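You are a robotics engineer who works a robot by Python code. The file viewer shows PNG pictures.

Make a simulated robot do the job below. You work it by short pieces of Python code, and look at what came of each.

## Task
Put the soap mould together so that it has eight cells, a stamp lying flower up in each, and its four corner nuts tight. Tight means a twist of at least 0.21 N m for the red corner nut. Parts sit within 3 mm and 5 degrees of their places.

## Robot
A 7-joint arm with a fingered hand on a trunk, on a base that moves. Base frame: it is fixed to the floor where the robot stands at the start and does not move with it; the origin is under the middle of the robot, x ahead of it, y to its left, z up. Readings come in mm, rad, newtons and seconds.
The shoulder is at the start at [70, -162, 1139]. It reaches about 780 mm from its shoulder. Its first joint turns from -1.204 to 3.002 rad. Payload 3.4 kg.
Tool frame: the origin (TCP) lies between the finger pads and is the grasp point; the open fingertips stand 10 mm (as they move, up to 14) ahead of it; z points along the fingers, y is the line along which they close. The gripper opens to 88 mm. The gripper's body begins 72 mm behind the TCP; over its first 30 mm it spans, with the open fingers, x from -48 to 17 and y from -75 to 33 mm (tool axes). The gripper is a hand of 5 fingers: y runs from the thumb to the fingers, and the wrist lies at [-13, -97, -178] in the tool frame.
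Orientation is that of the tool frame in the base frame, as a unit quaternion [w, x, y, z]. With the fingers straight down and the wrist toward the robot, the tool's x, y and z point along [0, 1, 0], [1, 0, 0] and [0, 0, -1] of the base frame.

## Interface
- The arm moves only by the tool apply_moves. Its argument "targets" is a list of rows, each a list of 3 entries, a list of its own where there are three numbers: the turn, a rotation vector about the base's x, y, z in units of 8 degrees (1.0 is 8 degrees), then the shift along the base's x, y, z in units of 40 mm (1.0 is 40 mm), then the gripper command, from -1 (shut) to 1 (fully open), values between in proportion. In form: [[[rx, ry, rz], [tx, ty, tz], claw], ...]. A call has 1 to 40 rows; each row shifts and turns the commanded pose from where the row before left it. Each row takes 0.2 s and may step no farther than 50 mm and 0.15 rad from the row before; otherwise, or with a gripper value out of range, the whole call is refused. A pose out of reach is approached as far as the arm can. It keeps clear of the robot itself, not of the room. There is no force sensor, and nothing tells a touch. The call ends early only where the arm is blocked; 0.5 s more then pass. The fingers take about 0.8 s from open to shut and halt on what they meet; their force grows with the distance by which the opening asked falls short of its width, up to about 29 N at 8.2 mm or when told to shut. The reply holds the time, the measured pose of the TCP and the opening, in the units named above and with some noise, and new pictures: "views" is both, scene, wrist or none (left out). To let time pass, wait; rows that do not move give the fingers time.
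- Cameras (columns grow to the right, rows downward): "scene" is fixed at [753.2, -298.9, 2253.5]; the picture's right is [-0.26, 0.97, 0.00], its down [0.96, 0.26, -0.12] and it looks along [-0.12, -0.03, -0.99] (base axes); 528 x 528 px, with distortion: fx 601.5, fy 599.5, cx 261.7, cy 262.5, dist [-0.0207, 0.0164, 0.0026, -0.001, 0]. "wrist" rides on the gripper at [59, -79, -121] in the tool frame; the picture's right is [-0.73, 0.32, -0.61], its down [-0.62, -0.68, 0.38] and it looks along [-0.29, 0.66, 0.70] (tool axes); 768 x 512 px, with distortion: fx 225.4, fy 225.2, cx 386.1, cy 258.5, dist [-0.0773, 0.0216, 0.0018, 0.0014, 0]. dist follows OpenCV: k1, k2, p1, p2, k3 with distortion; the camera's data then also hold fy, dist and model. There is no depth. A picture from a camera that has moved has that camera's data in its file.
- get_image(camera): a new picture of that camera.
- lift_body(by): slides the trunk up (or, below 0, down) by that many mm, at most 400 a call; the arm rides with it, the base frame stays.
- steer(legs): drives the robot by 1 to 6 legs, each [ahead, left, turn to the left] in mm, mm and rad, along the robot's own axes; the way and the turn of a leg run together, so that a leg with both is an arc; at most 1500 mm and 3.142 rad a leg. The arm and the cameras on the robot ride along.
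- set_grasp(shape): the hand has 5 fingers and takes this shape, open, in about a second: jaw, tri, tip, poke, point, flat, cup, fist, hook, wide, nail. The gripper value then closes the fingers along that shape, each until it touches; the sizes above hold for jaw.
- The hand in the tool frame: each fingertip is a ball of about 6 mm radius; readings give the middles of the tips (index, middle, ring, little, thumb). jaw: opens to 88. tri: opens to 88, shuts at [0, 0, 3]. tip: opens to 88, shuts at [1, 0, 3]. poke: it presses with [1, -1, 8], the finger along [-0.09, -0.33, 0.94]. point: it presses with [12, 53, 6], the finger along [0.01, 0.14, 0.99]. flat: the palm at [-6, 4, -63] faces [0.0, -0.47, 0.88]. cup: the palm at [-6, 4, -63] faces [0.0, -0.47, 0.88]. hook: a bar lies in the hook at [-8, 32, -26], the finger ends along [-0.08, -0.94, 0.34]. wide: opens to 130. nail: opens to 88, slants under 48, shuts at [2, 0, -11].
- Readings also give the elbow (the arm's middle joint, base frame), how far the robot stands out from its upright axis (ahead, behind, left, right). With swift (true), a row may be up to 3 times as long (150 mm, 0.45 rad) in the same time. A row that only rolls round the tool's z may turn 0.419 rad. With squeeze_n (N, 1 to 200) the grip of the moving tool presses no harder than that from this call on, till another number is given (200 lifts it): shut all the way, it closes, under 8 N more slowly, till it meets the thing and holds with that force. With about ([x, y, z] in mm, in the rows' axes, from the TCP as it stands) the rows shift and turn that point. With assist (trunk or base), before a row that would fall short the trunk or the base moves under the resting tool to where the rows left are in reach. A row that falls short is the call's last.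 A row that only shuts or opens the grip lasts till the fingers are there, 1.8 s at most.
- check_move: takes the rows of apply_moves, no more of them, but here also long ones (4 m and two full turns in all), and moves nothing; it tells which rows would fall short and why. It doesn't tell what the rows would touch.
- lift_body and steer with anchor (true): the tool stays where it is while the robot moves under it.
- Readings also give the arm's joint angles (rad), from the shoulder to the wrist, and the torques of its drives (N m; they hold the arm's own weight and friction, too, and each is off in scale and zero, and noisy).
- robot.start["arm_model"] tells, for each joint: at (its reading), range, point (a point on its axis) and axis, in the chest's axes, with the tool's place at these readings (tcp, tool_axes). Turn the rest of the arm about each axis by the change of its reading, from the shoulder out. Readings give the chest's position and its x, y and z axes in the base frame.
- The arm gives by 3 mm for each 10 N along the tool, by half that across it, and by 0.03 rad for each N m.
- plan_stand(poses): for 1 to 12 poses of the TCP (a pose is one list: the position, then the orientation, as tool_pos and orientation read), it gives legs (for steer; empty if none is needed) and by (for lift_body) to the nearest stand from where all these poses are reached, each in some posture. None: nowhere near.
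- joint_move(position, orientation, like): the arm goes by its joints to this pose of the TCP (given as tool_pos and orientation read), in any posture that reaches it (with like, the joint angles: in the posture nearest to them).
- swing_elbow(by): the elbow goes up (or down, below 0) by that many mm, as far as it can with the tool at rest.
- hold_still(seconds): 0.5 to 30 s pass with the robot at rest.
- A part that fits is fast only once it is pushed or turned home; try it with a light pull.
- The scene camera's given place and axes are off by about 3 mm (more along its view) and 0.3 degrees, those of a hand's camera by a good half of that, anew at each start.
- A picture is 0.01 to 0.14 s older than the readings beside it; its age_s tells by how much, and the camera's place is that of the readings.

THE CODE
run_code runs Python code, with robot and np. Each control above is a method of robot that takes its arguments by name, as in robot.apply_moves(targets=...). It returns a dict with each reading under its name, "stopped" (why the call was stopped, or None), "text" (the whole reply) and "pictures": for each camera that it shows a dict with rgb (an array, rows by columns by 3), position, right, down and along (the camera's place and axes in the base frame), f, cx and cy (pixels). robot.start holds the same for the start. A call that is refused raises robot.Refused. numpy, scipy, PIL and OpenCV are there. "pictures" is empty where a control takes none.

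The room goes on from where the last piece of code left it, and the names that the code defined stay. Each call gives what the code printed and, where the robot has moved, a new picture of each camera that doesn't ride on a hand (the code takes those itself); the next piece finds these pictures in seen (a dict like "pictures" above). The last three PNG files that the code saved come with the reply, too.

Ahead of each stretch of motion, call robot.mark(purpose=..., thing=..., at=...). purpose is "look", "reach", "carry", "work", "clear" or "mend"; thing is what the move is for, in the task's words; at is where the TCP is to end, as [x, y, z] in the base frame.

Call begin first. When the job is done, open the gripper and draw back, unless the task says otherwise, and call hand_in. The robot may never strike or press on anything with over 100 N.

Request:
begin()

```text
The code runs in /workdir/runs/start0.
time: 0.0
tool_pos: [386.6, 80.6, 1148.8]
orientation: [0.0, 0.707, 0.707, 0.0]
finger_gap: 87.5
shape: jaw
fingertips: [[5.1, 48.6, 2.1], [-9.4, 50.3, 3.3], [-23.4, 49.5, 0.1], [-36.0, 47.7, -15.9], [-0.1, -49.4, 1.5]]
joint angles: [2.412, 0.185, -1.705, 1.946, 1.716, -1.41, 1.737]
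joint torques: [8.24, 2.7, 3.08, -3.82, -0.41, 0.05, 0.02]
elbow: [277.7, -189.6, 1363.9]
trunk travel left (down, up): [-625.0, 315.0]
robot x, y, heading: [1.6, -4.0, 0.004]
stands out: [451.0, 261.0, 261.0, 261.0]
chest position: [0.2, -0.5, 1138.2]
chest axes: [[1.0, 0.0, -0.0005], [0.0, 1.0, 0.0008], [0.0005, -0.0008, 1.0]]
at 0 s; pictures: scene
```

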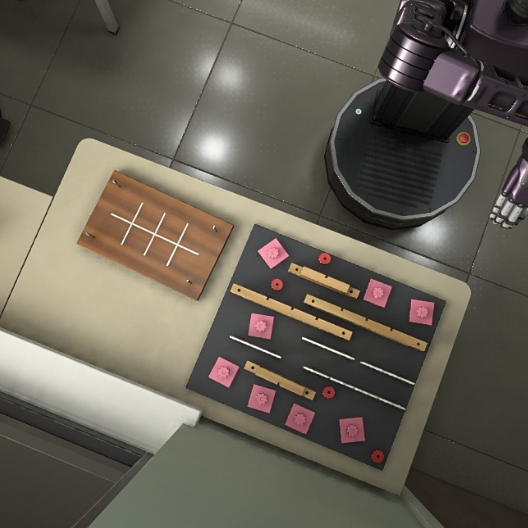

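```python
import numpy as np, cv2
from PIL import Image
s=robot.start
for k,v in s.items():
    if k not in('pictures',): print(k, v)
p=s['pictures']['scene']
print({k:v for k,v in p.items() if k!='rgb'})
im=p['rgb']
Image.fromarray(im[150:490,60:460]).resize((1600,1360),Image.LANCZOS).save('a.png')
r=robot.get_image(camera='wrist')
print(r['text'])
w=r['pictures']['wrist']
print({k:v for k,v in w.items() if k!='rgb'})
Image.fromarray(w['rgb']).resize((1536,1024),Image.LANCZOS).save('b.png')
```

```text
stopped None
text time: 0.0
tool_pos: [386.6, 80.6, 1148.8]
orientation: [0.0, 0.707, 0.707, 0.0]
finger_gap: 87.5
shape: jaw
fingertips: [[5.1, 48.6, 2.1], [-9.4, 50.3, 3.3], [-23.4, 49.5, 0.1], [-36.0, 47.7, -15.9], [-0.1, -49.4, 1.5]]
joint angles: [2.412, 0.185, -1.705, 1.946, 1.716, -1.41, 1.737]
joint torques: [8.24, 2.7, 3.08, -3.82, -0.41, 0.05, 0.02]
elbow: [277.7, -189.6, 1363.9]
trunk travel left (down, up): [-625.0, 315.0]
robot x, y, heading: [1.6, -4.0, 0.004]
stands out: [451.0, 261.0, 261.0, 261.0]
chest position: [0.2, -0.5, 1138.2]
chest axes: [[1.0, 0.0, -0.0005], [0.0, 1.0, 0.0008], [0.0005, -0.0008, 1.0]]
time 0.0
tool_pos [386.6, 80.6, 1148.8]
orientation [0.0, 0.707, 0.707, 0.0]
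finger_gap 87.5
shape jaw
fingertips [[5.1, 48.6, 2.1], [-9.4, 50.3, 3.3], [-23.4, 49.5, 0.1], [-36.0, 47.7, -15.9], [-0.1, -49.4, 1.5]]
joint angles [2.412, 0.185, -1.705, 1.946, 1.716, -1.41, 1.737]
joint torques [8.24, 2.7, 3.08, -3.82, -0.41, 0.05, 0.02]
elbow [277.7, -189.6, 1363.9]
trunk travel left (down, up) [-625.0, 315.0]
robot x, y, heading [1.6, -4.0, 0.004]
stands out [451.0, 261.0, 261.0, 261.0]
chest position [0.2, -0.5, 1138.2]
chest axes [[1.0, 0.0, -0.0005], [0.0, 1.0, 0.0008], [0.0005, -0.0008, 1.0]]
arm_model {'at': [2.41152, 0.18466, -1.70484, 1.94587, 1.71531, -1.40988, 1.73678], 'range': [[-1.15192, 2.96706], [-0.40143, 2.56563], [-2.56563, 2.56563], [0.03491, 2.51327], [-2.86234, 2.86234], [-1.41372, 1.41372], [-3.00197, 3.00197]], 'point': [[69.4, -94.2, 0.1], [69.4, -160.8, 0.2], [130.1, -177.7, 68.1], [278.1, -189.6, 227.9], [294.9, -102.9, 229.0], [288.8, 69.9, 188.9], [321.9, 70.0, 145.0]], 'axis': [[0.0, -1.0, 0.0008], [0.7455, -0.0005, -0.6665], [0.6552, -0.1831, 0.733], [-0.7225, 0.1318, 0.6787], [-0.0345, 0.9735, -0.2259], [0.7874, 0.1657, 0.5937], [0.602, 0.0006, -0.7985]], 'slides': [False, False, False, False, False, False, False], 'tcp': [385.7, 82.6, 11.1], 'tool_axes': [[-0.0008, 1.0, 0.0001], [1.0, 0.0008, 0.0002], [0.0002, 0.0001, -1.0]]}
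{'position': array([ 753.2, -298.9, 2253.5]), 'right': array([-0.259 ,  0.9659,  0.    ]), 'down': array([ 0.9585,  0.257 , -0.1237]), 'along': array([-0.1195, -0.032 , -0.9923]), 'f': 601.5, 'cx': 261.7, 'cy': 262.5, 'fy': 599.5, 'dist': array([-0.0207,  0.0164,  0.0026, -0.001 ,  0.    ]), 'model': 'radial', 'age_s': 0.105}
taken
{'position': array([ 308.2,  138.8, 1270.9]), 'right': array([ 0.3227, -0.7274,  0.6057]), 'down': array([-0.6803, -0.6231, -0.3859]), 'along': array([ 0.6581, -0.2875, -0.6959]), 'f': 225.4, 'cx': 386.1, 'cy': 258.5, 'fy': 225.2, 'dist': array([-0.0773,  0.0216,  0.0018,  0.0014,  0.    ]), 'model': 'radial', 'age_s': 0.122}
at 0 s; pictures: a.png, b.png
```

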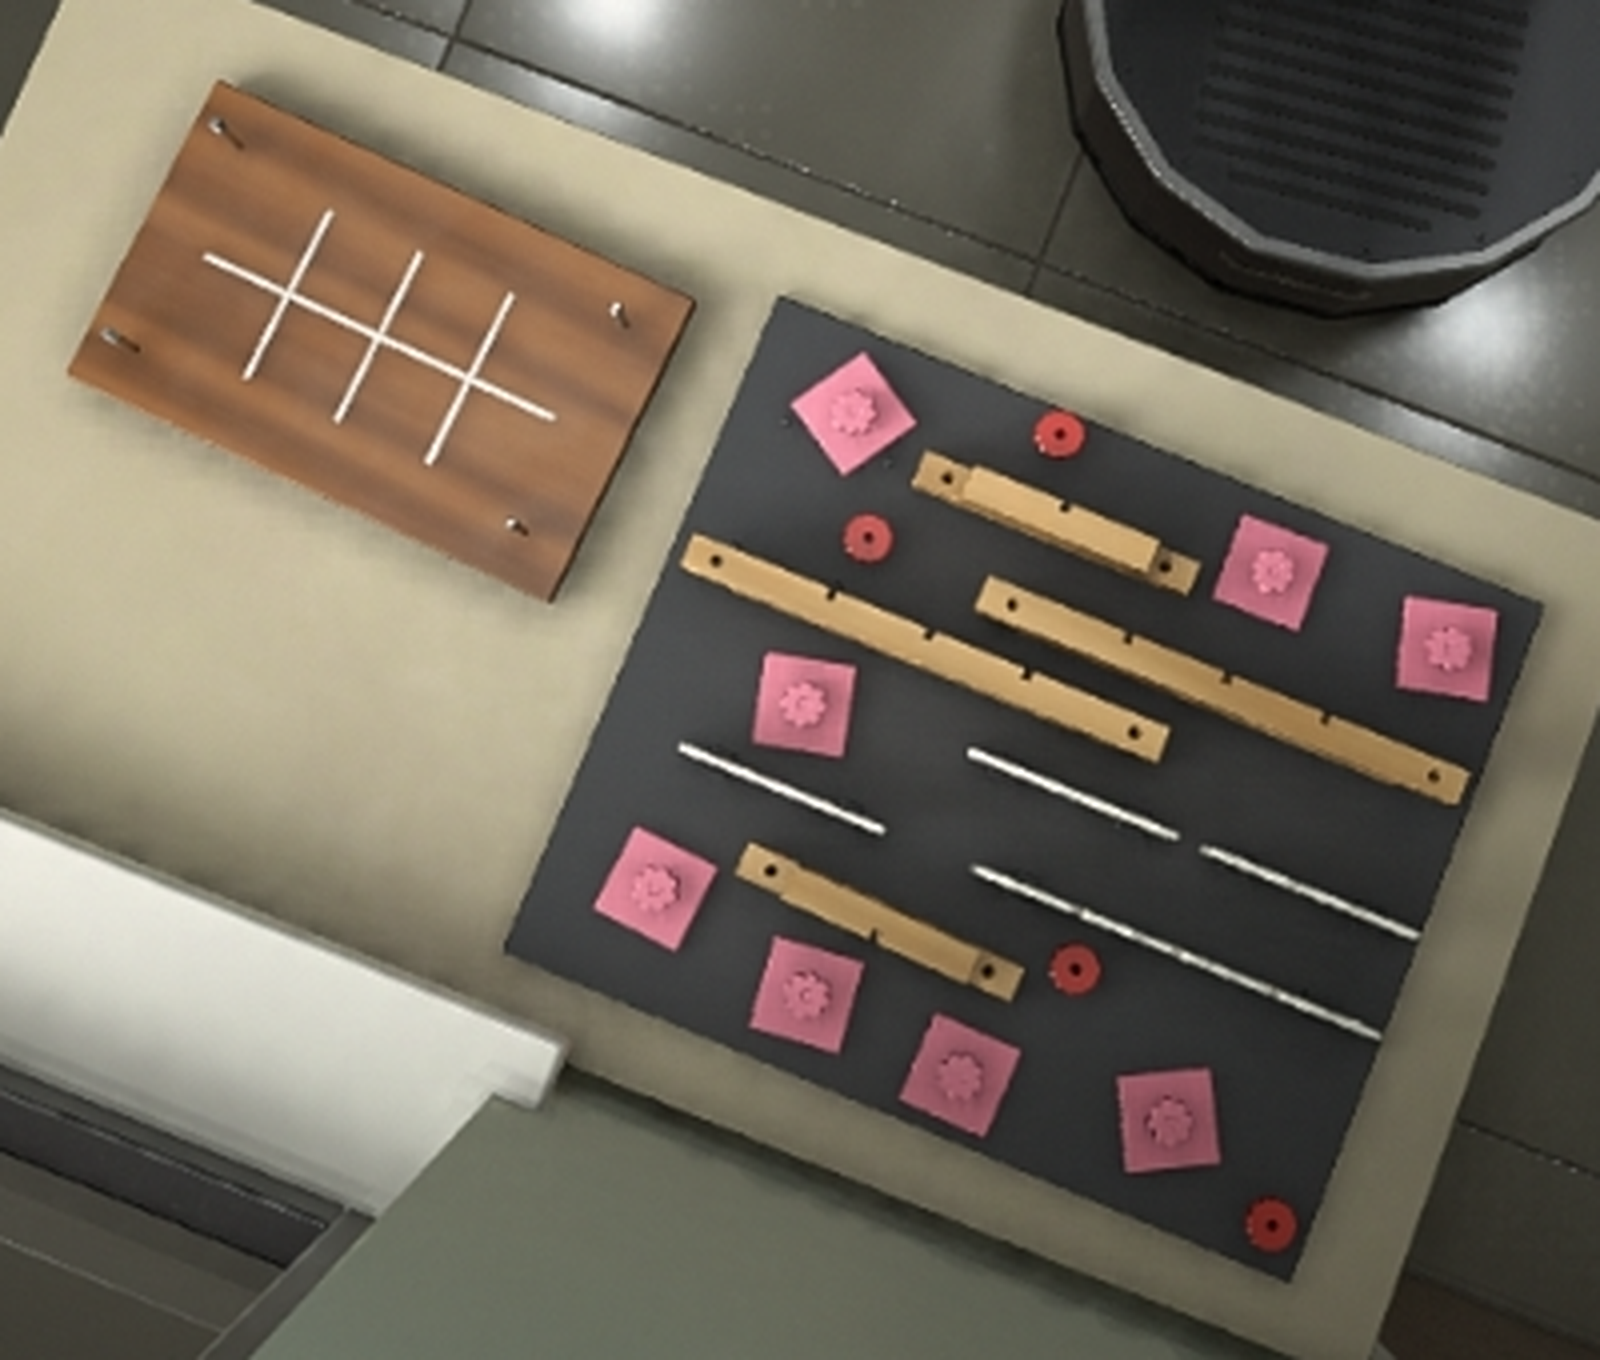

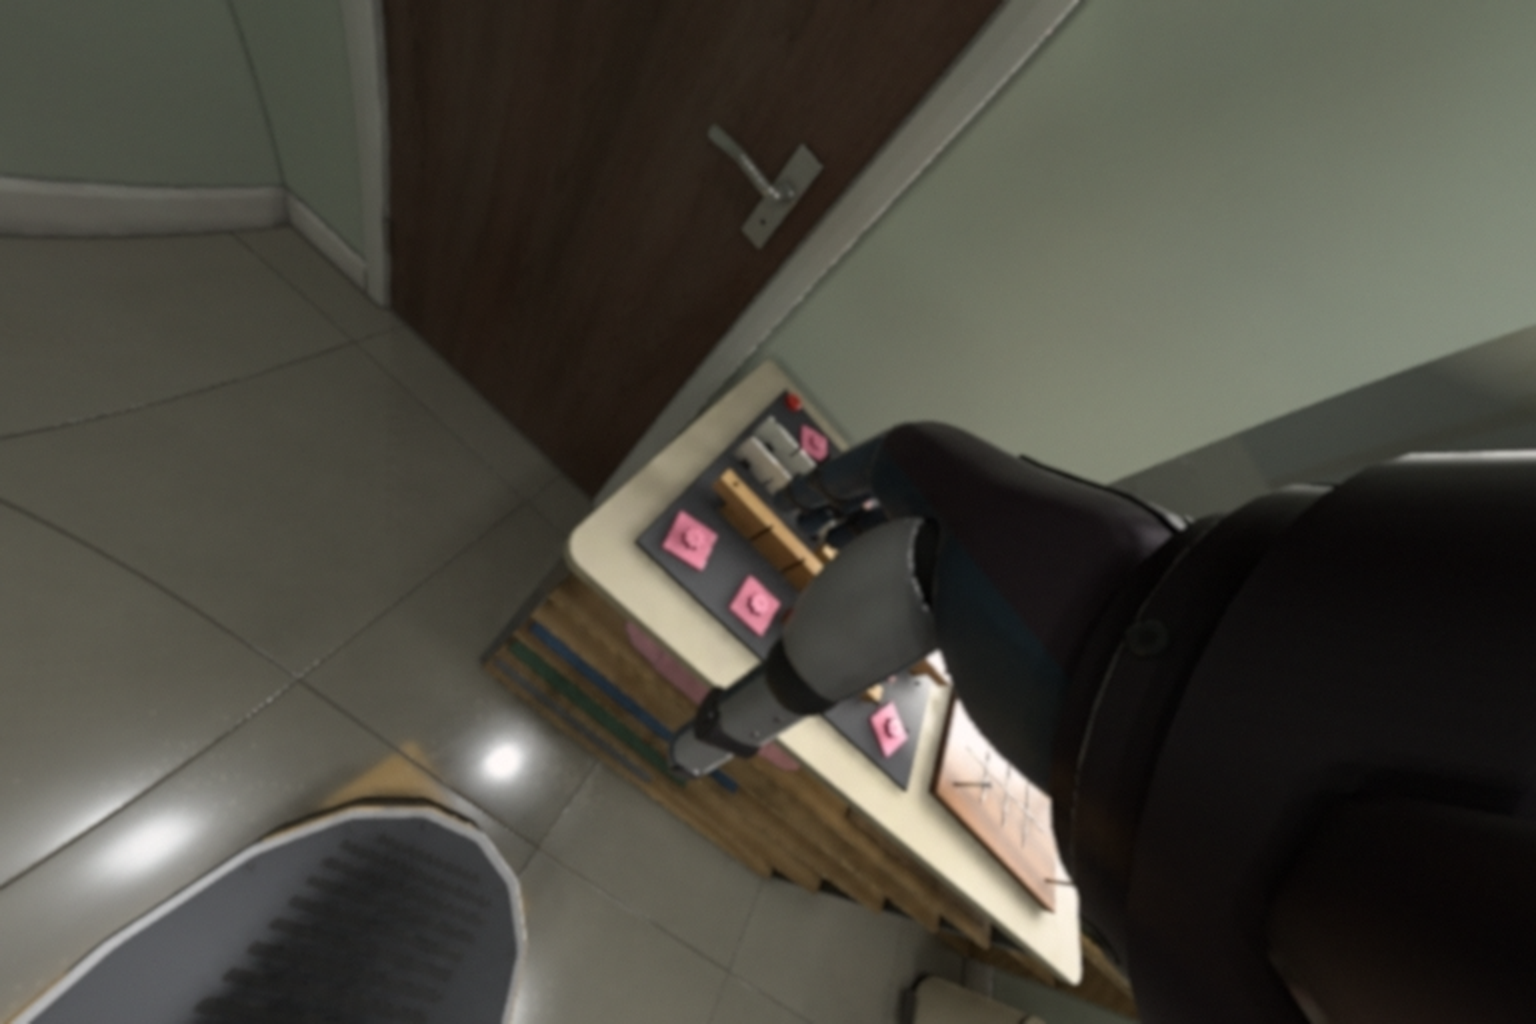

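```python
from scipy.spatial.transform import Rotation as Rot
def grab(cam,n=6):
    ims=[];ps=[]
    for i in range(n):
        p=robot.get_image(camera=cam)['pictures'][cam]
        ims.append(p['rgb'].astype(np.float32)); ps.append(p)
    q=dict(ps[-1]); q['rgb']=np.mean(ims,0)
    for k in('position','right','down','along'):
        q[k]=np.mean([x[k] for x in ps],0)
    q['ims']=ims
    return q
def KM(p): return np.array([[p['f'],0,p['cx']],[0,p['fy'],p['cy']],[0,0,1.]])
def RM(p):
    R=np.array([p['right'],p['down'],p['along']]); u,_,vt=np.linalg.svd(R); return u@vt
def ray(p,uv):
    uv=np.array(uv,float).reshape(-1,1,2)
    n=cv2.undistortPointsIter(uv,KM(p),np.array(p['dist']),None,None,(cv2.TERM_CRITERIA_COUNT|cv2.TERM_CRITERIA_EPS,100,1e-10)).reshape(-1,2)
    d=np.c_[n,np.ones(len(n))]@RM(p)
    return d/np.linalg.norm(d,axis=1,keepdims=True)
def onz(p,uv,z):
    d=ray(p,uv); o=np.array(p['position'])
    P=o+d*((z-o[2])/d[:,2])[:,None]
    return P[0] if np.ndim(uv)==1 else P
def proj(p,P):
    P=np.array(P,float); one=P.ndim==1; P=P.reshape(-1,3)
    c=(P-np.array(p['position']))@RM(p).T
    x=c[:,0]/c[:,2];y=c[:,1]/c[:,2];k1,k2,p1,p2,k3=p['dist']
    r2=x*x+y*y; f=1+k1*r2+k2*r2*r2+k3*r2**3
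    xd=x*f+2*p1*x*y+p2*(r2+2*x*x); yd=y*f+p1*(r2+2*y*y)+2*p2*x*y
    uv=np.c_[xd*p['f']+p['cx'],yd*p['fy']+p['cy']]
    uv[c[:,2]<=1]=-1e4
    return uv[0] if one else uv
def tri(obs):
    A=np.zeros((3,3));b=np.zeros(3);L=[]
    for p,uv in obs:
        d=ray(p,uv)[0];o=np.array(p['position']);M=np.eye(3)-np.outer(d,d);A+=M;b+=M@o;L.append((M,o))
    X=np.linalg.solve(A,b)
    return X,[round(float(np.linalg.norm(M@(X-o))),1) for M,o in L]
def crop(p,x0,y0,x1,y1,s,name,gamma=1.0,grid=10,marks=None):
    im=p['rgb'].astype(np.float32)
    M=np.array([[s,0,-x0*s],[0,s,-y0*s]],float)
    o=cv2.warpAffine(im,M,(int((x1-x0)*s),int((y1-y0)*s)),flags=cv2.INTER_CUBIC)
    o=(np.clip(o/255,0,1)**gamma*255).astype(np.uint8).copy()
    if grid:
        for x in range(int(np.ceil(x0/grid))*grid,int(x1),grid):
            X=int(round((x-x0)*s)); cv2.line(o,(X,0),(X,8),(0,255,255),1); cv2.putText(o,str(x),(X-10,20),0,0.35,(0,255,255),1)
        for y in range(int(np.ceil(y0/grid))*grid,int(y1),grid):
            Y=int(round((y-y0)*s)); cv2.line(o,(0,Y),(8,Y),(0,255,255),1); cv2.putText(o,str(y),(10,Y+4),0,0.35,(0,255,255),1)
    if marks is not None:
        for m in marks:
            cv2.drawMarker(o,(int(round((m[0]-x0)*s)),int(round((m[1]-y0)*s))),(0,255,0),cv2.MARKER_CROSS,9,1)
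    if name: Image.fromarray(o).save(name)
    return o
S0=grab('scene',12); W0=grab('wrist',8)
print(np.std([i for i in S0['ims']],0).mean(), np.std([i for i in W0['ims']],0).mean())
crop(S0,70,160,250,310,8,'a.png');crop(W0,270,170,560,500,4,'b.png',0.8,20)
crop(S0,220,220,450,400,7,'c.png')
for a,b in [((421.8,311.8),(345.5,269.5)),((377.6,292.5),(378,302)),((273,252.5),(444,364)),((377.5,456),(396.5,200.5))]:
    print(tri([(S0,a),(W0,b)]))
```

```text
0.7162714 5.0113316
(array([598.61574086,  44.93429348, 849.89682133]), [1.7, 1.7])
(array([582.13175647, -64.07612774, 849.49407597]), [0.3, 0.3])
(array([ 555.06917682, -323.47748836,  841.77796768]), [2.3, 2.3])
(array([942.88491046,  21.86506703, 847.81142565]), [2.4, 2.4])
at 0 s; pictures: a.png, b.png, c.png
```

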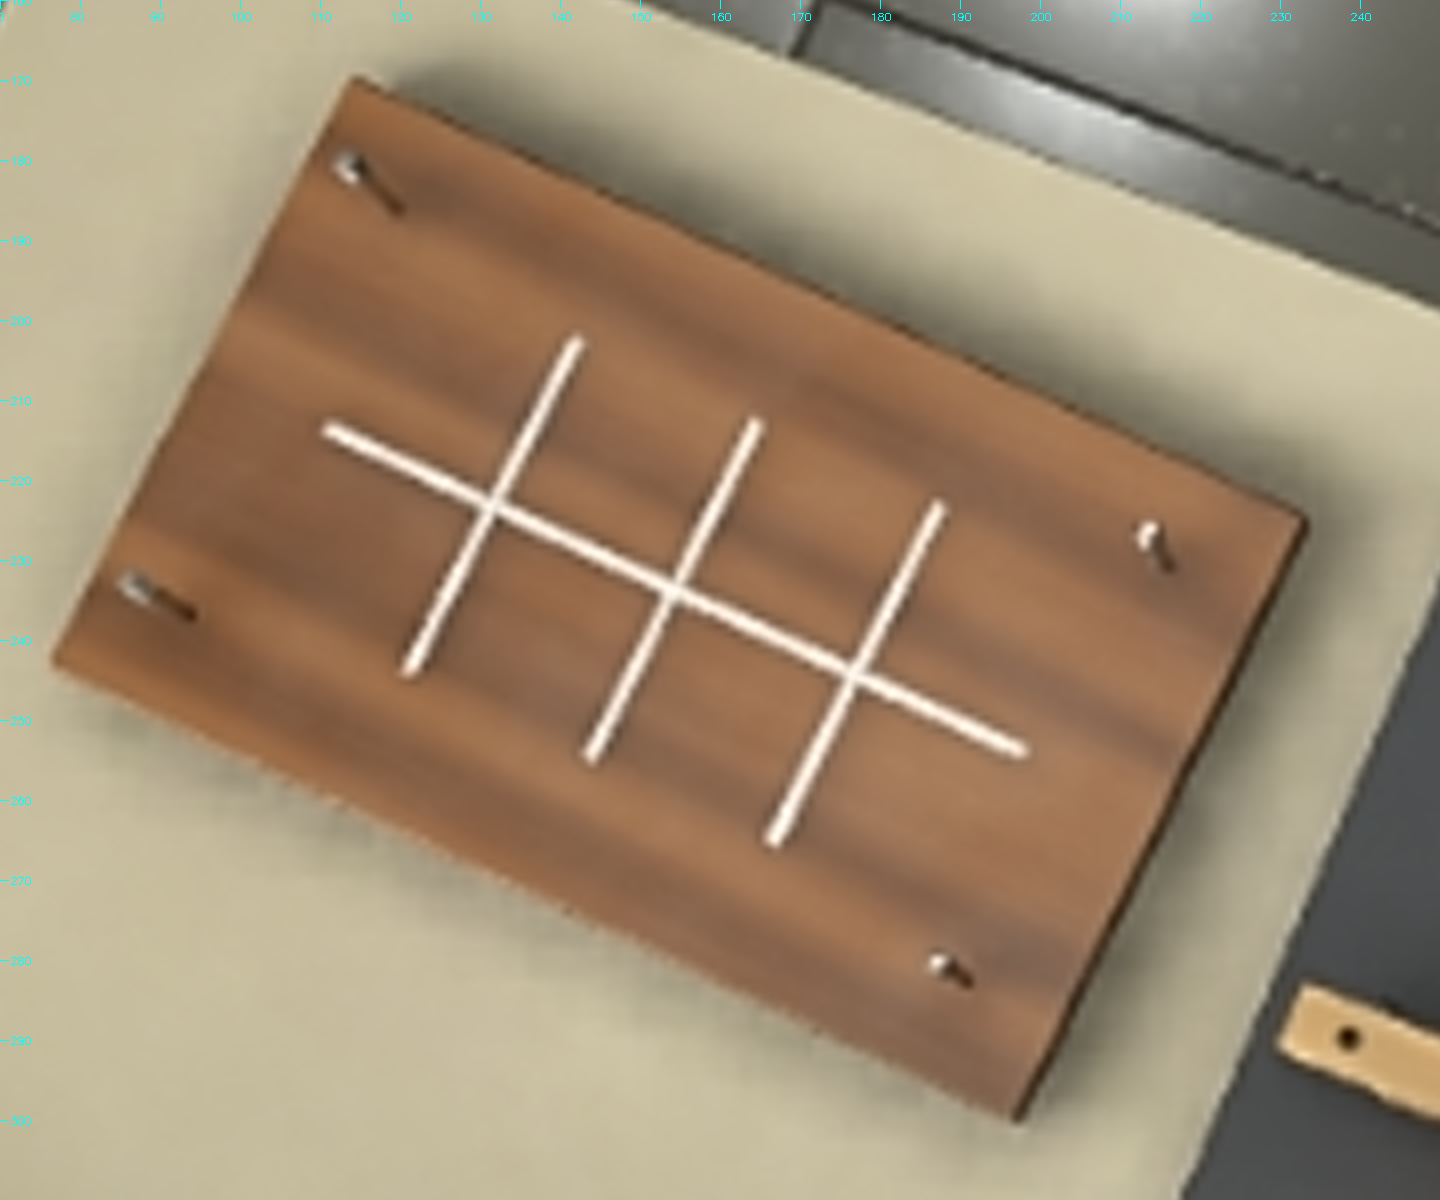

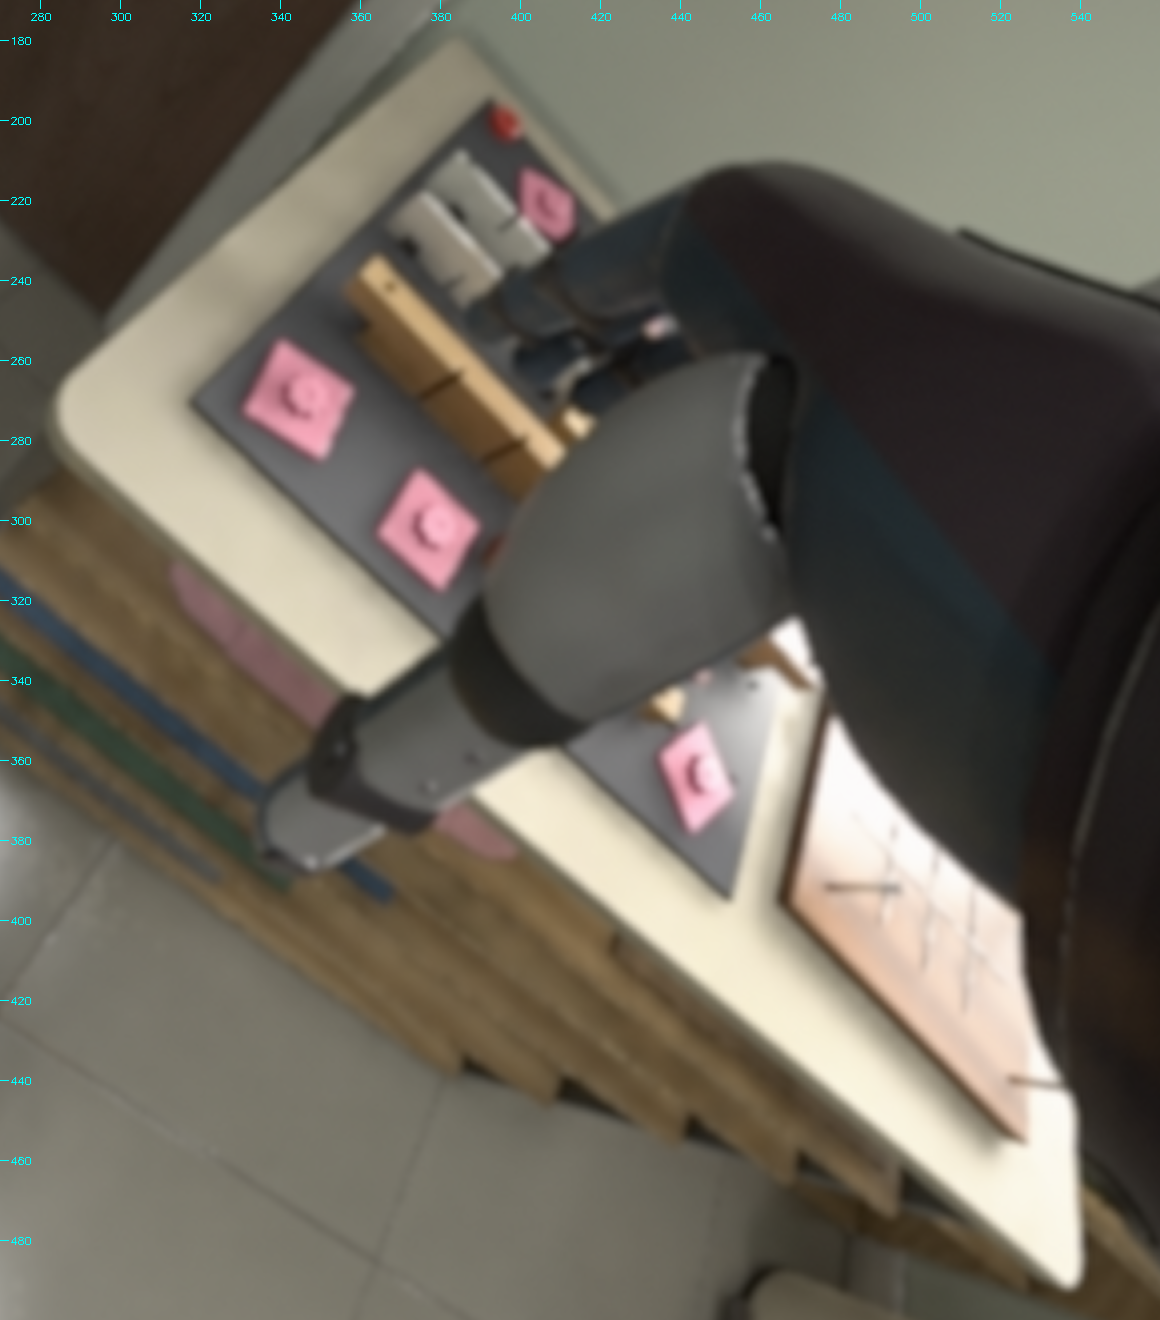

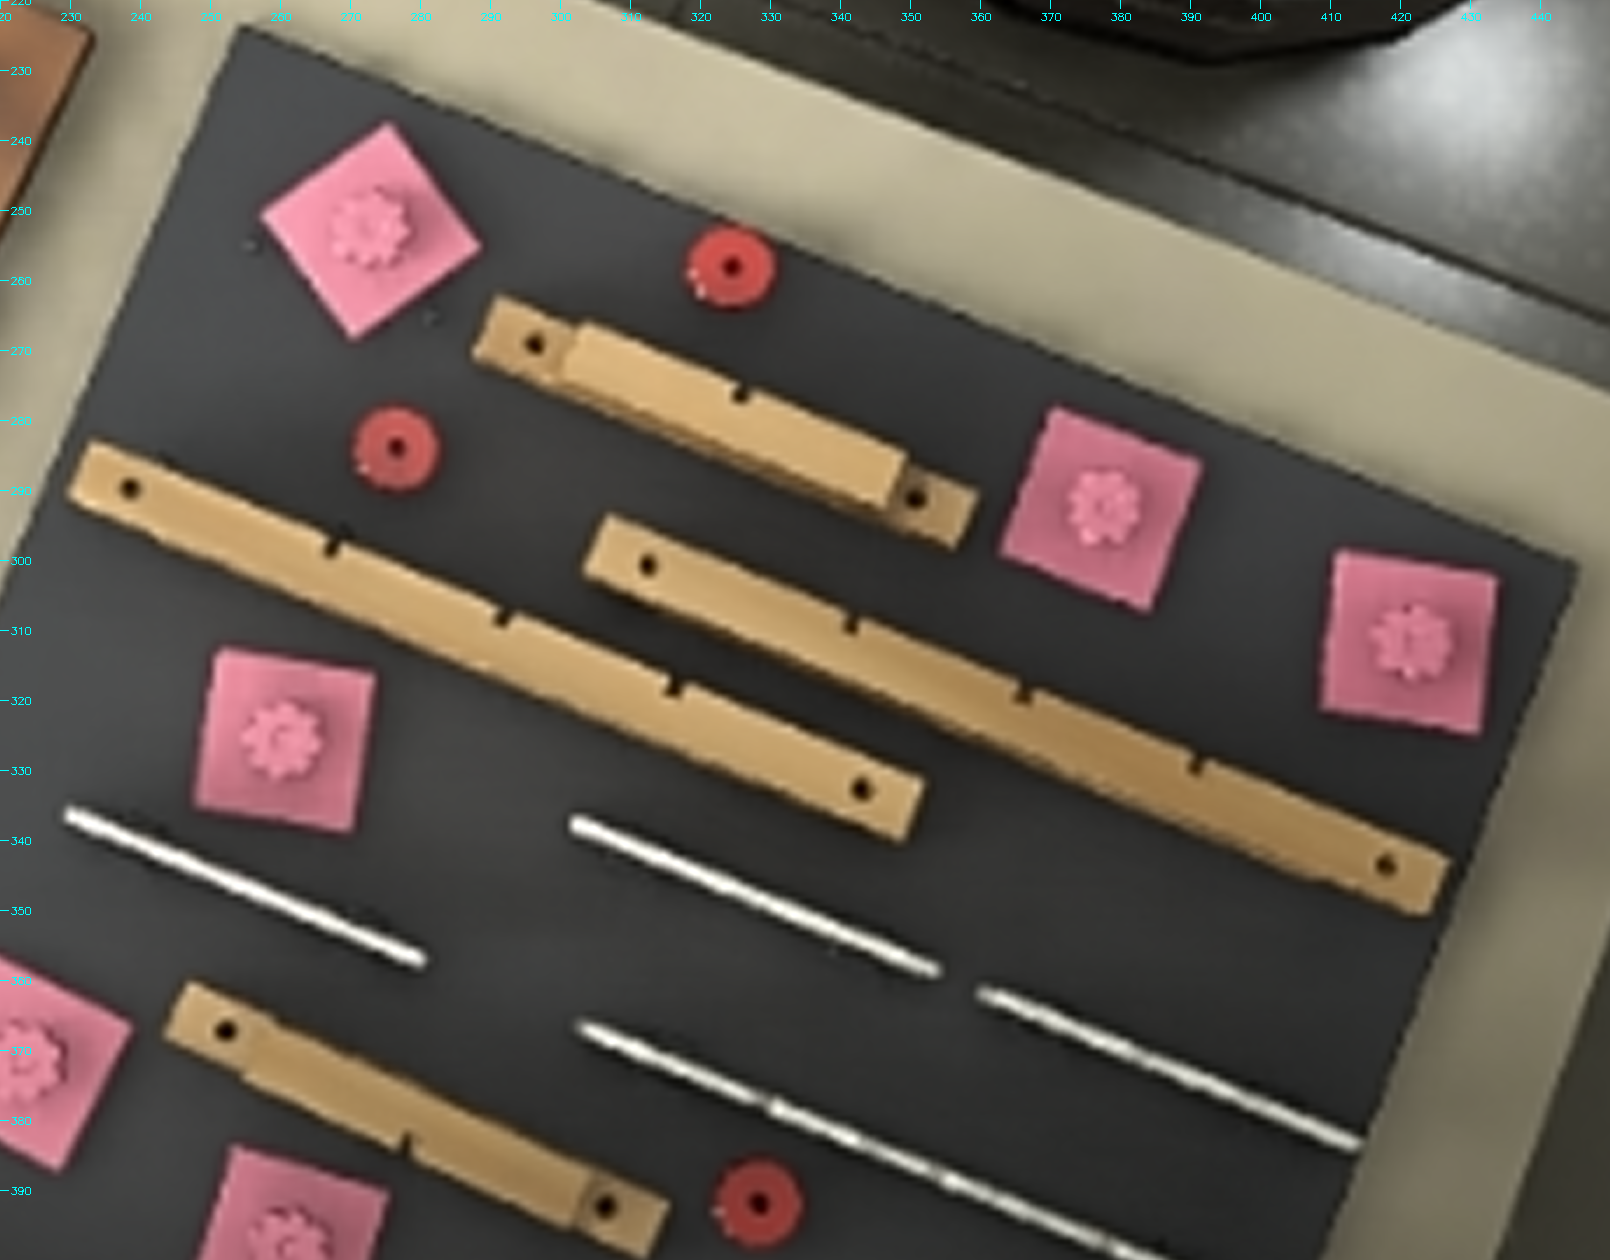

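```python
pts={'matc1':((445.3,300.7),(317.5,270)),'matc2':((254.2,223.5),(452.5,395)),'matc3':((382.5,469.8),(392.7,194.5)),
'boardc':((233,225),(467.5,395.5)),'boardc2':((114.5,169.3),(526.5,455)),
'stud1top':((213.5,227),(495.5,392.3)),'stud1bot':((216.2,231),(476,392)),'stud2bot':((120.3,186.3),(522,440)),
'LwHole':((417.8,343.5),(367.5,241.5)),
's1a':((434,302),(330.5,272)),'s1b':((410.8,298.3),(350.5,285)),'s1c':((408.6,321.3),(358.5,267.5)),'s1d':((431.3,325),(340.3,254.5)),
'divend':((414.3,383.5),(376.5,218.5)),'Ldivend':((405.3,409),(386,208.5))}
for k,(a,b) in pts.items():
    X,e=tri([(S0,a),(W0,b)]); print(k,X.round(1),e)
def ortho(p,z,x0,x1,y0,y1,s,name,gamma=1,grid=50):
    # rows = x (down), cols = y (right)
    xs=np.arange(x0,x1,1/s);ys=np.arange(y0,y1,1/s)
    Y,X=np.meshgrid(ys,xs)
    uv=proj(p,np.c_[X.ravel(),Y.ravel(),np.full(X.size,z)]).astype(np.float32).reshape(X.shape+(2,))
    o=cv2.remap(p['rgb'].astype(np.float32),uv[...,0],uv[...,1],cv2.INTER_CUBIC)
    o=(np.clip(o/255,0,1)**gamma*255).astype(np.uint8).copy()
    if grid:
        for y in range(int(np.ceil(y0/grid))*grid,int(y1),grid):
            c=int((y-y0)*s);cv2.line(o,(c,0),(c,10),(0,255,255),1);cv2.putText(o,str(y),(c-15,22),0,0.4,(0,255,255),1)
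        for x in range(int(np.ceil(x0/grid))*grid,int(x1),grid):
            c=int((x-x0)*s);cv2.line(o,(0,c),(10,c),(0,255,255),1);cv2.putText(o,str(x),(12,c+4),0,0.4,(0,255,255),1)
    if name: Image.fromarray(o).save(name)
    return o
ortho(S0,836,200,1150,-950,250,1.3,'a.png')
crop(S0,180,320,420,480,6.5,'b.png',0.7)
```

```text
matc1 [558.1  94.4 842.6] [1.6, 1.6]
matc2 [ 498.4 -385.   832.8] [3.5, 3.5]
matc3 [970.9  41.8 836.4] [3.4, 3.4]
boardc [ 516.6 -432.3  843.7] [3.0, 3.0]
boardc2 [ 461.4 -743.8  844.5] [6.0, 6.0]
stud1top [ 541.7 -468.9  903.2] [1.9, 1.9]
stud1bot [ 540.5 -467.3  844.5] [2.3, 2.3]
stud2bot [ 495.7 -719.   844.4] [3.4, 3.4]
LwHole [674.9  43.5 887. ] [1.5, 1.5]
s1a [569.4  68.9 848.6] [0.4, 0.4]
s1b [574.9  14.7 847.2] [0.3, 0.3]
s1c [627.8  20.3 848. ] [2.1, 2.1]
s1d [622.9  73.7 849. ] [1.5, 1.5]
divend [763.1  55.3 884.6] [3.0, 3.0]
Ldivend [822.6  48.1 885.1] [3.5, 3.5]
at 0 s; pictures: a.png, b.png
```

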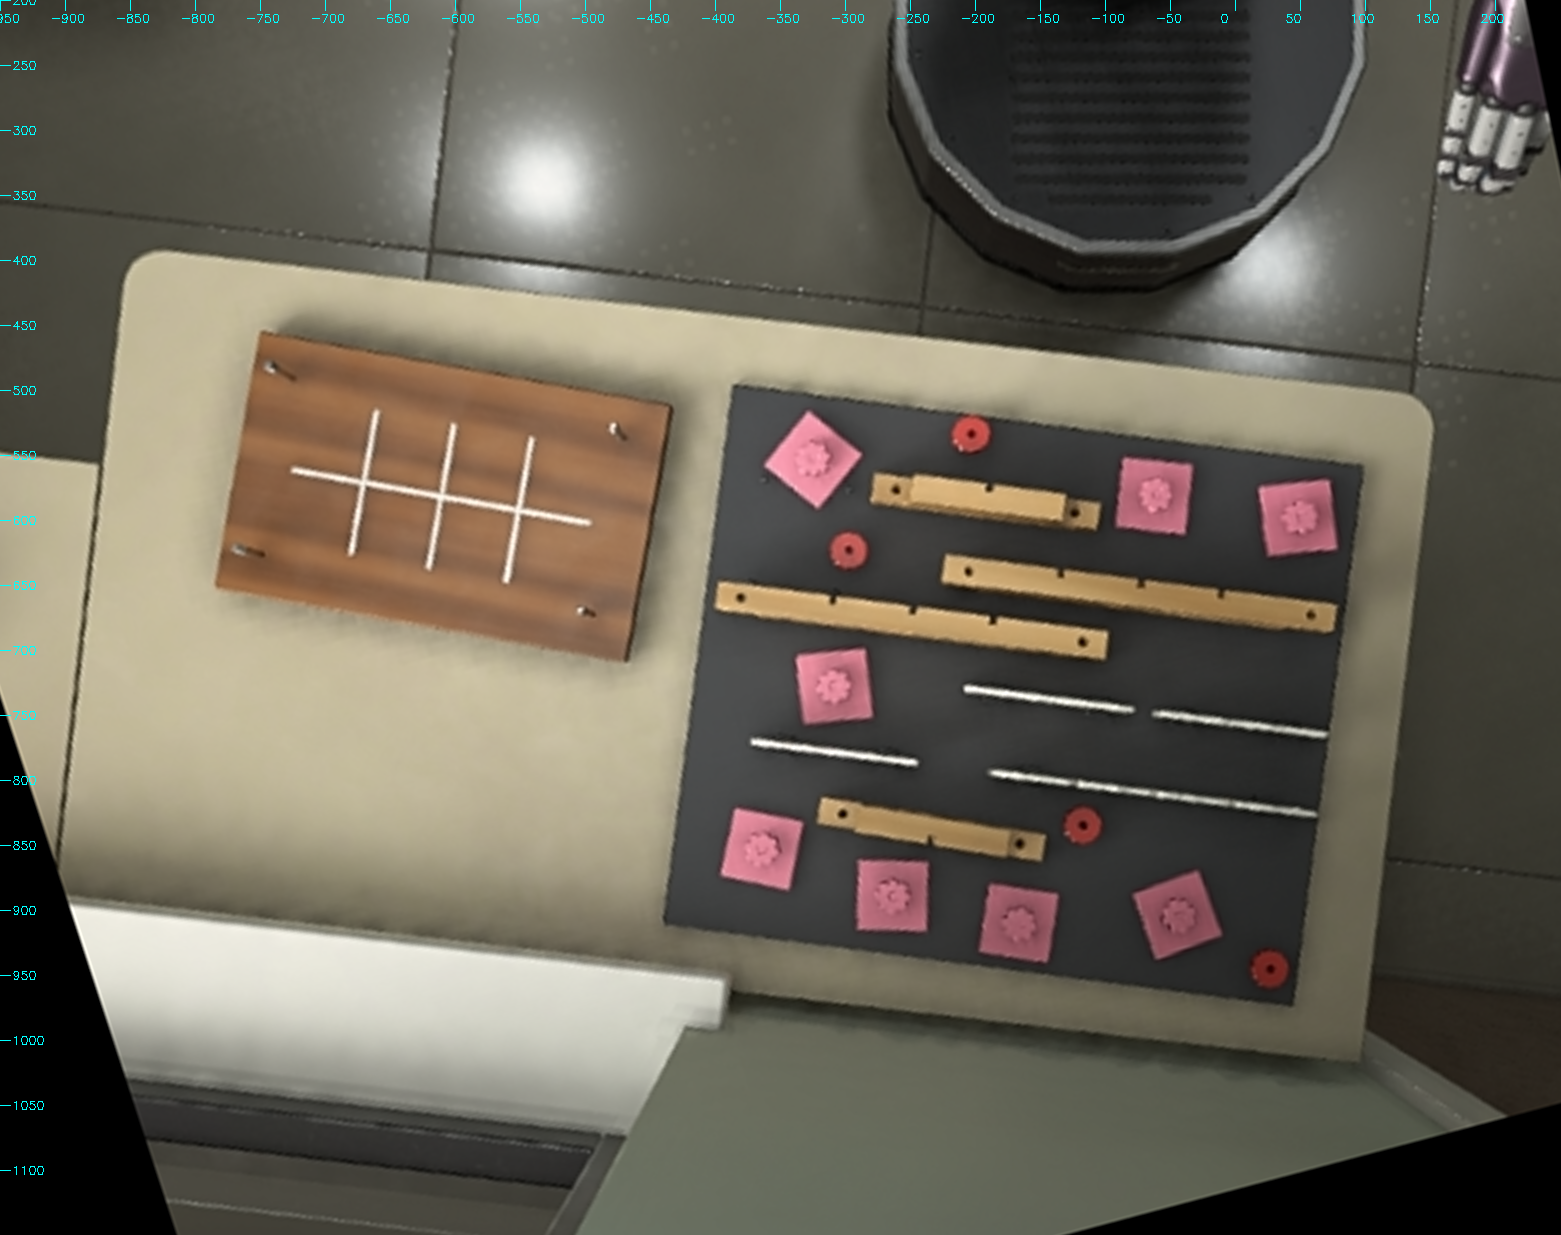

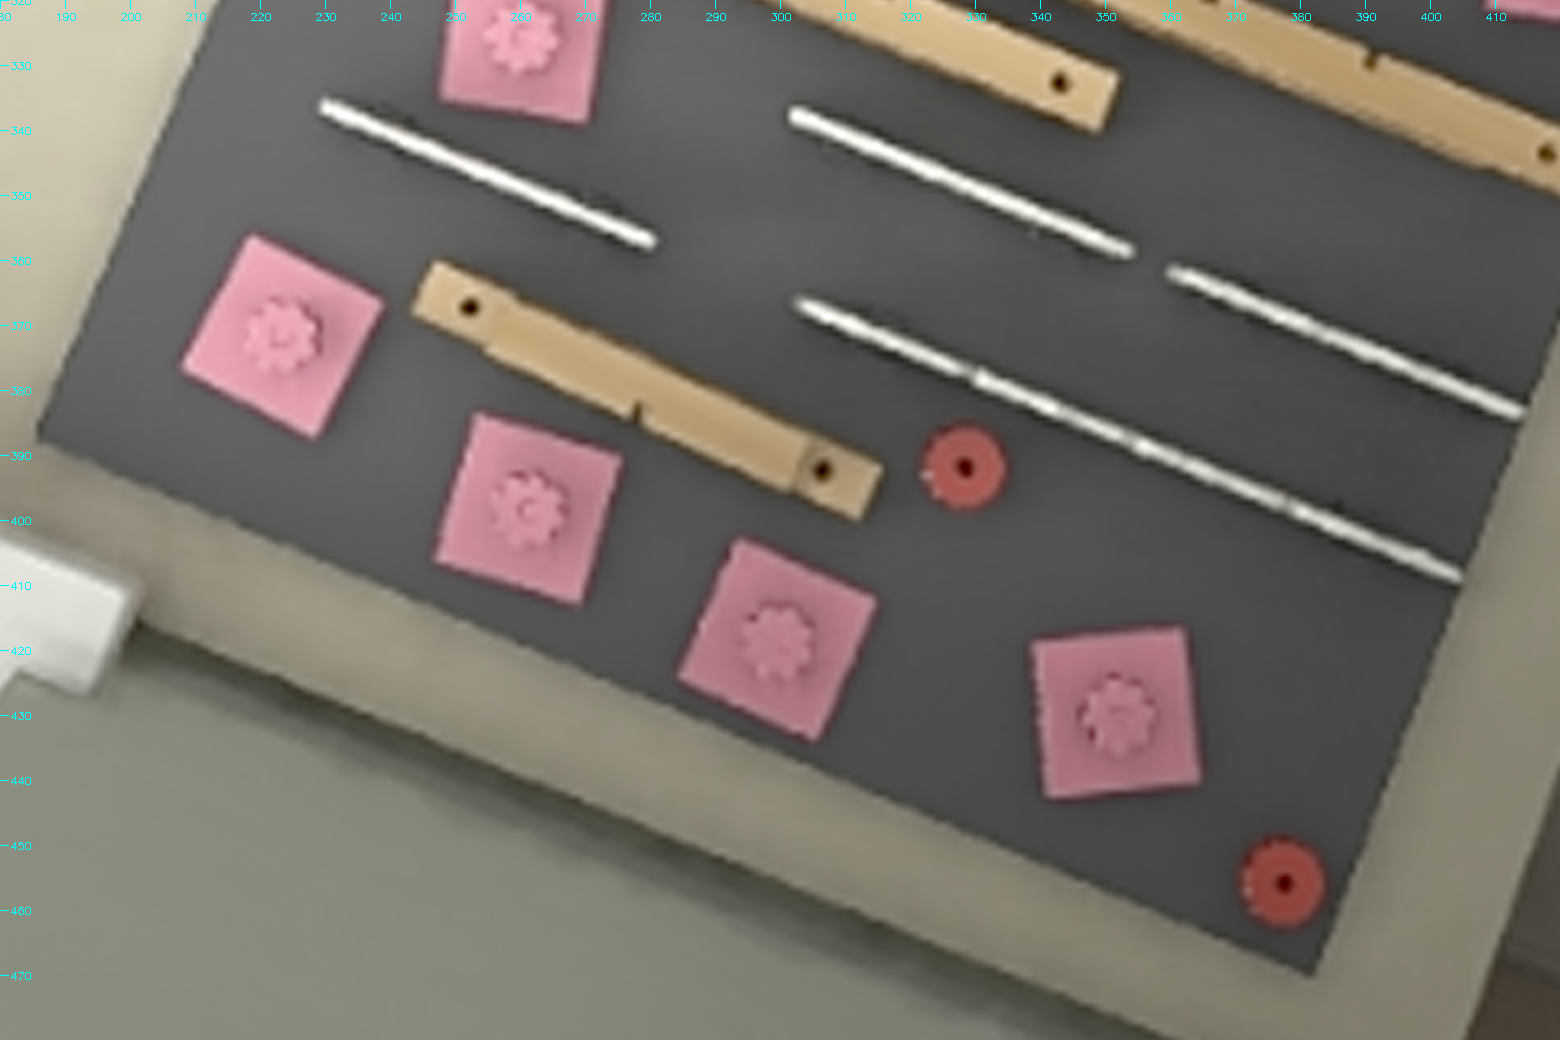

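```python
from scipy.optimize import least_squares
am=robot.start['arm_model']
Q0=np.array(am['at']);RG=np.array(am['range']);PT=np.array(am['point']);AX=np.array(am['axis']);AX/=np.linalg.norm(AX,axis=1,keepdims=True)
TCP0=np.array(am['tcp']);R0=np.array(am['tool_axes']).T
def rod(a,t):
    K=np.array([[0,-a[2],a[1]],[a[2],0,-a[0]],[-a[1],a[0],0]]);return np.eye(3)+np.sin(t)*K+(1-np.cos(t))*K@K
def fk(q,full=False):
    R=np.eye(3);t=np.zeros(3);ax=[];pt=[]
    for i in range(7):
        ax.append(R@AX[i]);pt.append(R@PT[i]+t)
        Ri=rod(AX[i],q[i]-Q0[i]);t=t+R@(PT[i]-Ri@PT[i]);R=R@Ri
    if full: return R@TCP0+t,R@R0,np.array(ax),np.array(pt)
    return R@TCP0+t,R@R0
def Rz(d): return rod(np.array([0,0,1.]),np.radians(d))
RD=np.array([[0,1,0],[1,0,0],[0,0,-1.]])
def Rpsi(psi): return Rz(psi)@RD
def quat(R):
    x,y,z,w=Rot.from_matrix(R).as_quat();return [float(w),float(x),float(y),float(z)]
def Rq(q): return Rot.from_quat([q[1],q[2],q[3],q[0]]).as_matrix()
def ik(p,R,q,iters=60,center=0.3):
    q=np.array(q,float)
    for it in range(iters):
        pp,RR,ax,pt=fk(q,True)
        e=np.r_[(p-pp)/200,Rot.from_matrix(R@RR.T).as_rotvec()]
        J=np.r_[np.cross(ax,pp-pt).T/200,ax.T]
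        Jp=J.T@np.linalg.inv(J@J.T+1e-3*np.eye(6))
        u=(q-RG.mean(1))/(np.ptp(RG,axis=1)/2)
        g=-center*u**5*(it<iters-10)
        dq=Jp@e+(np.eye(7)-Jp@J)@g
        dq*=min(1,0.4/max(1e-9,np.abs(dq).max()))
        q=np.clip(q+dq,RG[:,0],RG[:,1])
    pp,RR=fk(q)
    err=np.linalg.norm(p-pp)+200*np.linalg.norm(Rot.from_matrix(R@RR.T).as_rotvec())
    return q,err,np.min(np.minimum(q-RG[:,0],RG[:,1]-q))
def tochest(p,R,st):
    Rb=Rz(st[2]);return Rb.T@(np.array(p,float)-np.array([st[0],st[1],st[3]])),Rb.T@R
zb=848
for n,uv,z in [('stud NL top',(213.5,227),905),('stud NR top',(113.5,180.7),905),('stud FR top',(86.8,233),905),('stud FL top',(187.5,280.5),905),
 ('cross1',(131.6,223.5),zb),('cross2',(154.3,233.9),zb),('cross3',(176.8,244.2),zb),
 ('A1',(296.3,269),860),('A2',(350.8,291),860),('B1',(252.2,367),860),('B2',(306.4,392.2),860),
 ('L1a',(312.5,300.6),882),('L1b',(417.8,343.5),882),('L2a',(238.5,289.6),882),('L2b',(343,332.6),882)]:
    print(n,onz(S0,uv,z).round(1))
import time
t=time.time();print(ik(*tochest([586,-190,870],Rpsi(-7),(120,-200,0,1139)),Q0),time.time()-t)
```

```text
stud NL top [ 540.3 -469.6  905. ]
stud NR top [ 495.  -721.3  905. ]
stud FR top [ 628.  -744.5  905. ]
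stud FL top [ 673.6 -493.1  905. ]
cross1 [ 573.3 -667.1  848. ]
cross2 [ 583.5 -607.9  848. ]
cross3 [ 593.6 -549.5  848. ]
A1 [ 579.3 -262.   860. ]
A2 [ 596.4 -126.7  860. ]
B1 [ 824.  -302.3  860. ]
B2 [ 846.9 -168.5  860. ]
L1a [ 642.8 -208.5  882. ]
L1b [675.3  46.1 882. ]
L2a [ 662.2 -378.1  882. ]
L2b [ 695.3 -123.7  882. ]
(array([ 1.7605478 ,  0.25858307, -2.12689652,  2.01076303,  0.87813419,
       -1.29442309,  2.100451  ]), np.float64(2.4732441854165835e-13), np.float64(0.11929691458452729)) 0.1241753101348877
at 0 s; pictures: none, as the robot has not moved
```

```python
import os;print(os.cpu_count())
def yawrange(pc,q=Q0,lim=0.03):
    # chest-frame point
    az=np.degrees(np.arctan2(pc[1]+161,pc[0]-69))
    q0,e,m=ik(np.array(pc,float),Rpsi(az),q,40)
    if e>1:
        q0,e,m=ik(np.array(pc,float),Rpsi(az+40),q,40); az+=40
        if e>1: return None
    out=[]
    for sg in(-1,1):
        qq=q0;a=az;last=az
        for k in range(26):
            a+=sg*10
            qq,e,m=ik(np.array(pc,float),Rpsi(a),qq,16)
            if e>1: break
            last=a
        out.append(round(last))
    return out
for dz in(-200,-300,-400,-500):
  print('dz',dz)
  for y in(150,-160,-450):
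    print('  y',y,[ (x,yawrange([x,y,dz])) for x in(330,420,520,620)])
```

```text
2
dz -200
  y 150 [(330, [-10, 170]), (420, [-28, 142]), (520, [-35, 115]), (620, [-21, 69])]
  y -160 [(330, None), (420, [-10, 130]), (520, [-90, 100]), (620, [-60, 80])]
  y -450 [(330, [-198, 72]), (420, [-49, 61]), (520, [-63, 47]), (620, [-88, 12])]
dz -300
  y 150 [(330, [0, 180]), (420, [-28, 152]), (520, [-25, 115]), (620, [-11, 59])]
  y -160 [(330, [40, 280]), (420, [-10, 140]), (520, [-90, 110]), (620, [-70, 80])]
  y -450 [(330, [-68, 212]), (420, [-69, 71]), (520, [-83, 57]), (620, [-78, 12])]
dz -400
  y 150 [(330, [40, 180]), (420, [12, 142]), (520, [-15, 95]), (620, None)]
  y -160 [(330, [0, 260]), (420, [-10, 160]), (520, [-30, 110]), (620, [-70, 60])]
  y -450 [(330, [-88, 102]), (420, [-79, 71]), (520, [-113, 37]), (620, [-48, -28])]
dz -500
  y 150 [(330, [-20, 170]), (420, [-28, 122]), (520, [-5, 65]), (620, None)]
  y -160 [(330, [-30, 80]), (420, [-30, 180]), (520, [-50, 90]), (620, [-40, 20])]
  y -450 [(330, [-98, 82]), (420, [-139, 41]), (520, [-83, -3]), (620, None)]
at 0 s; pictures: none, as the robot has not moved
```

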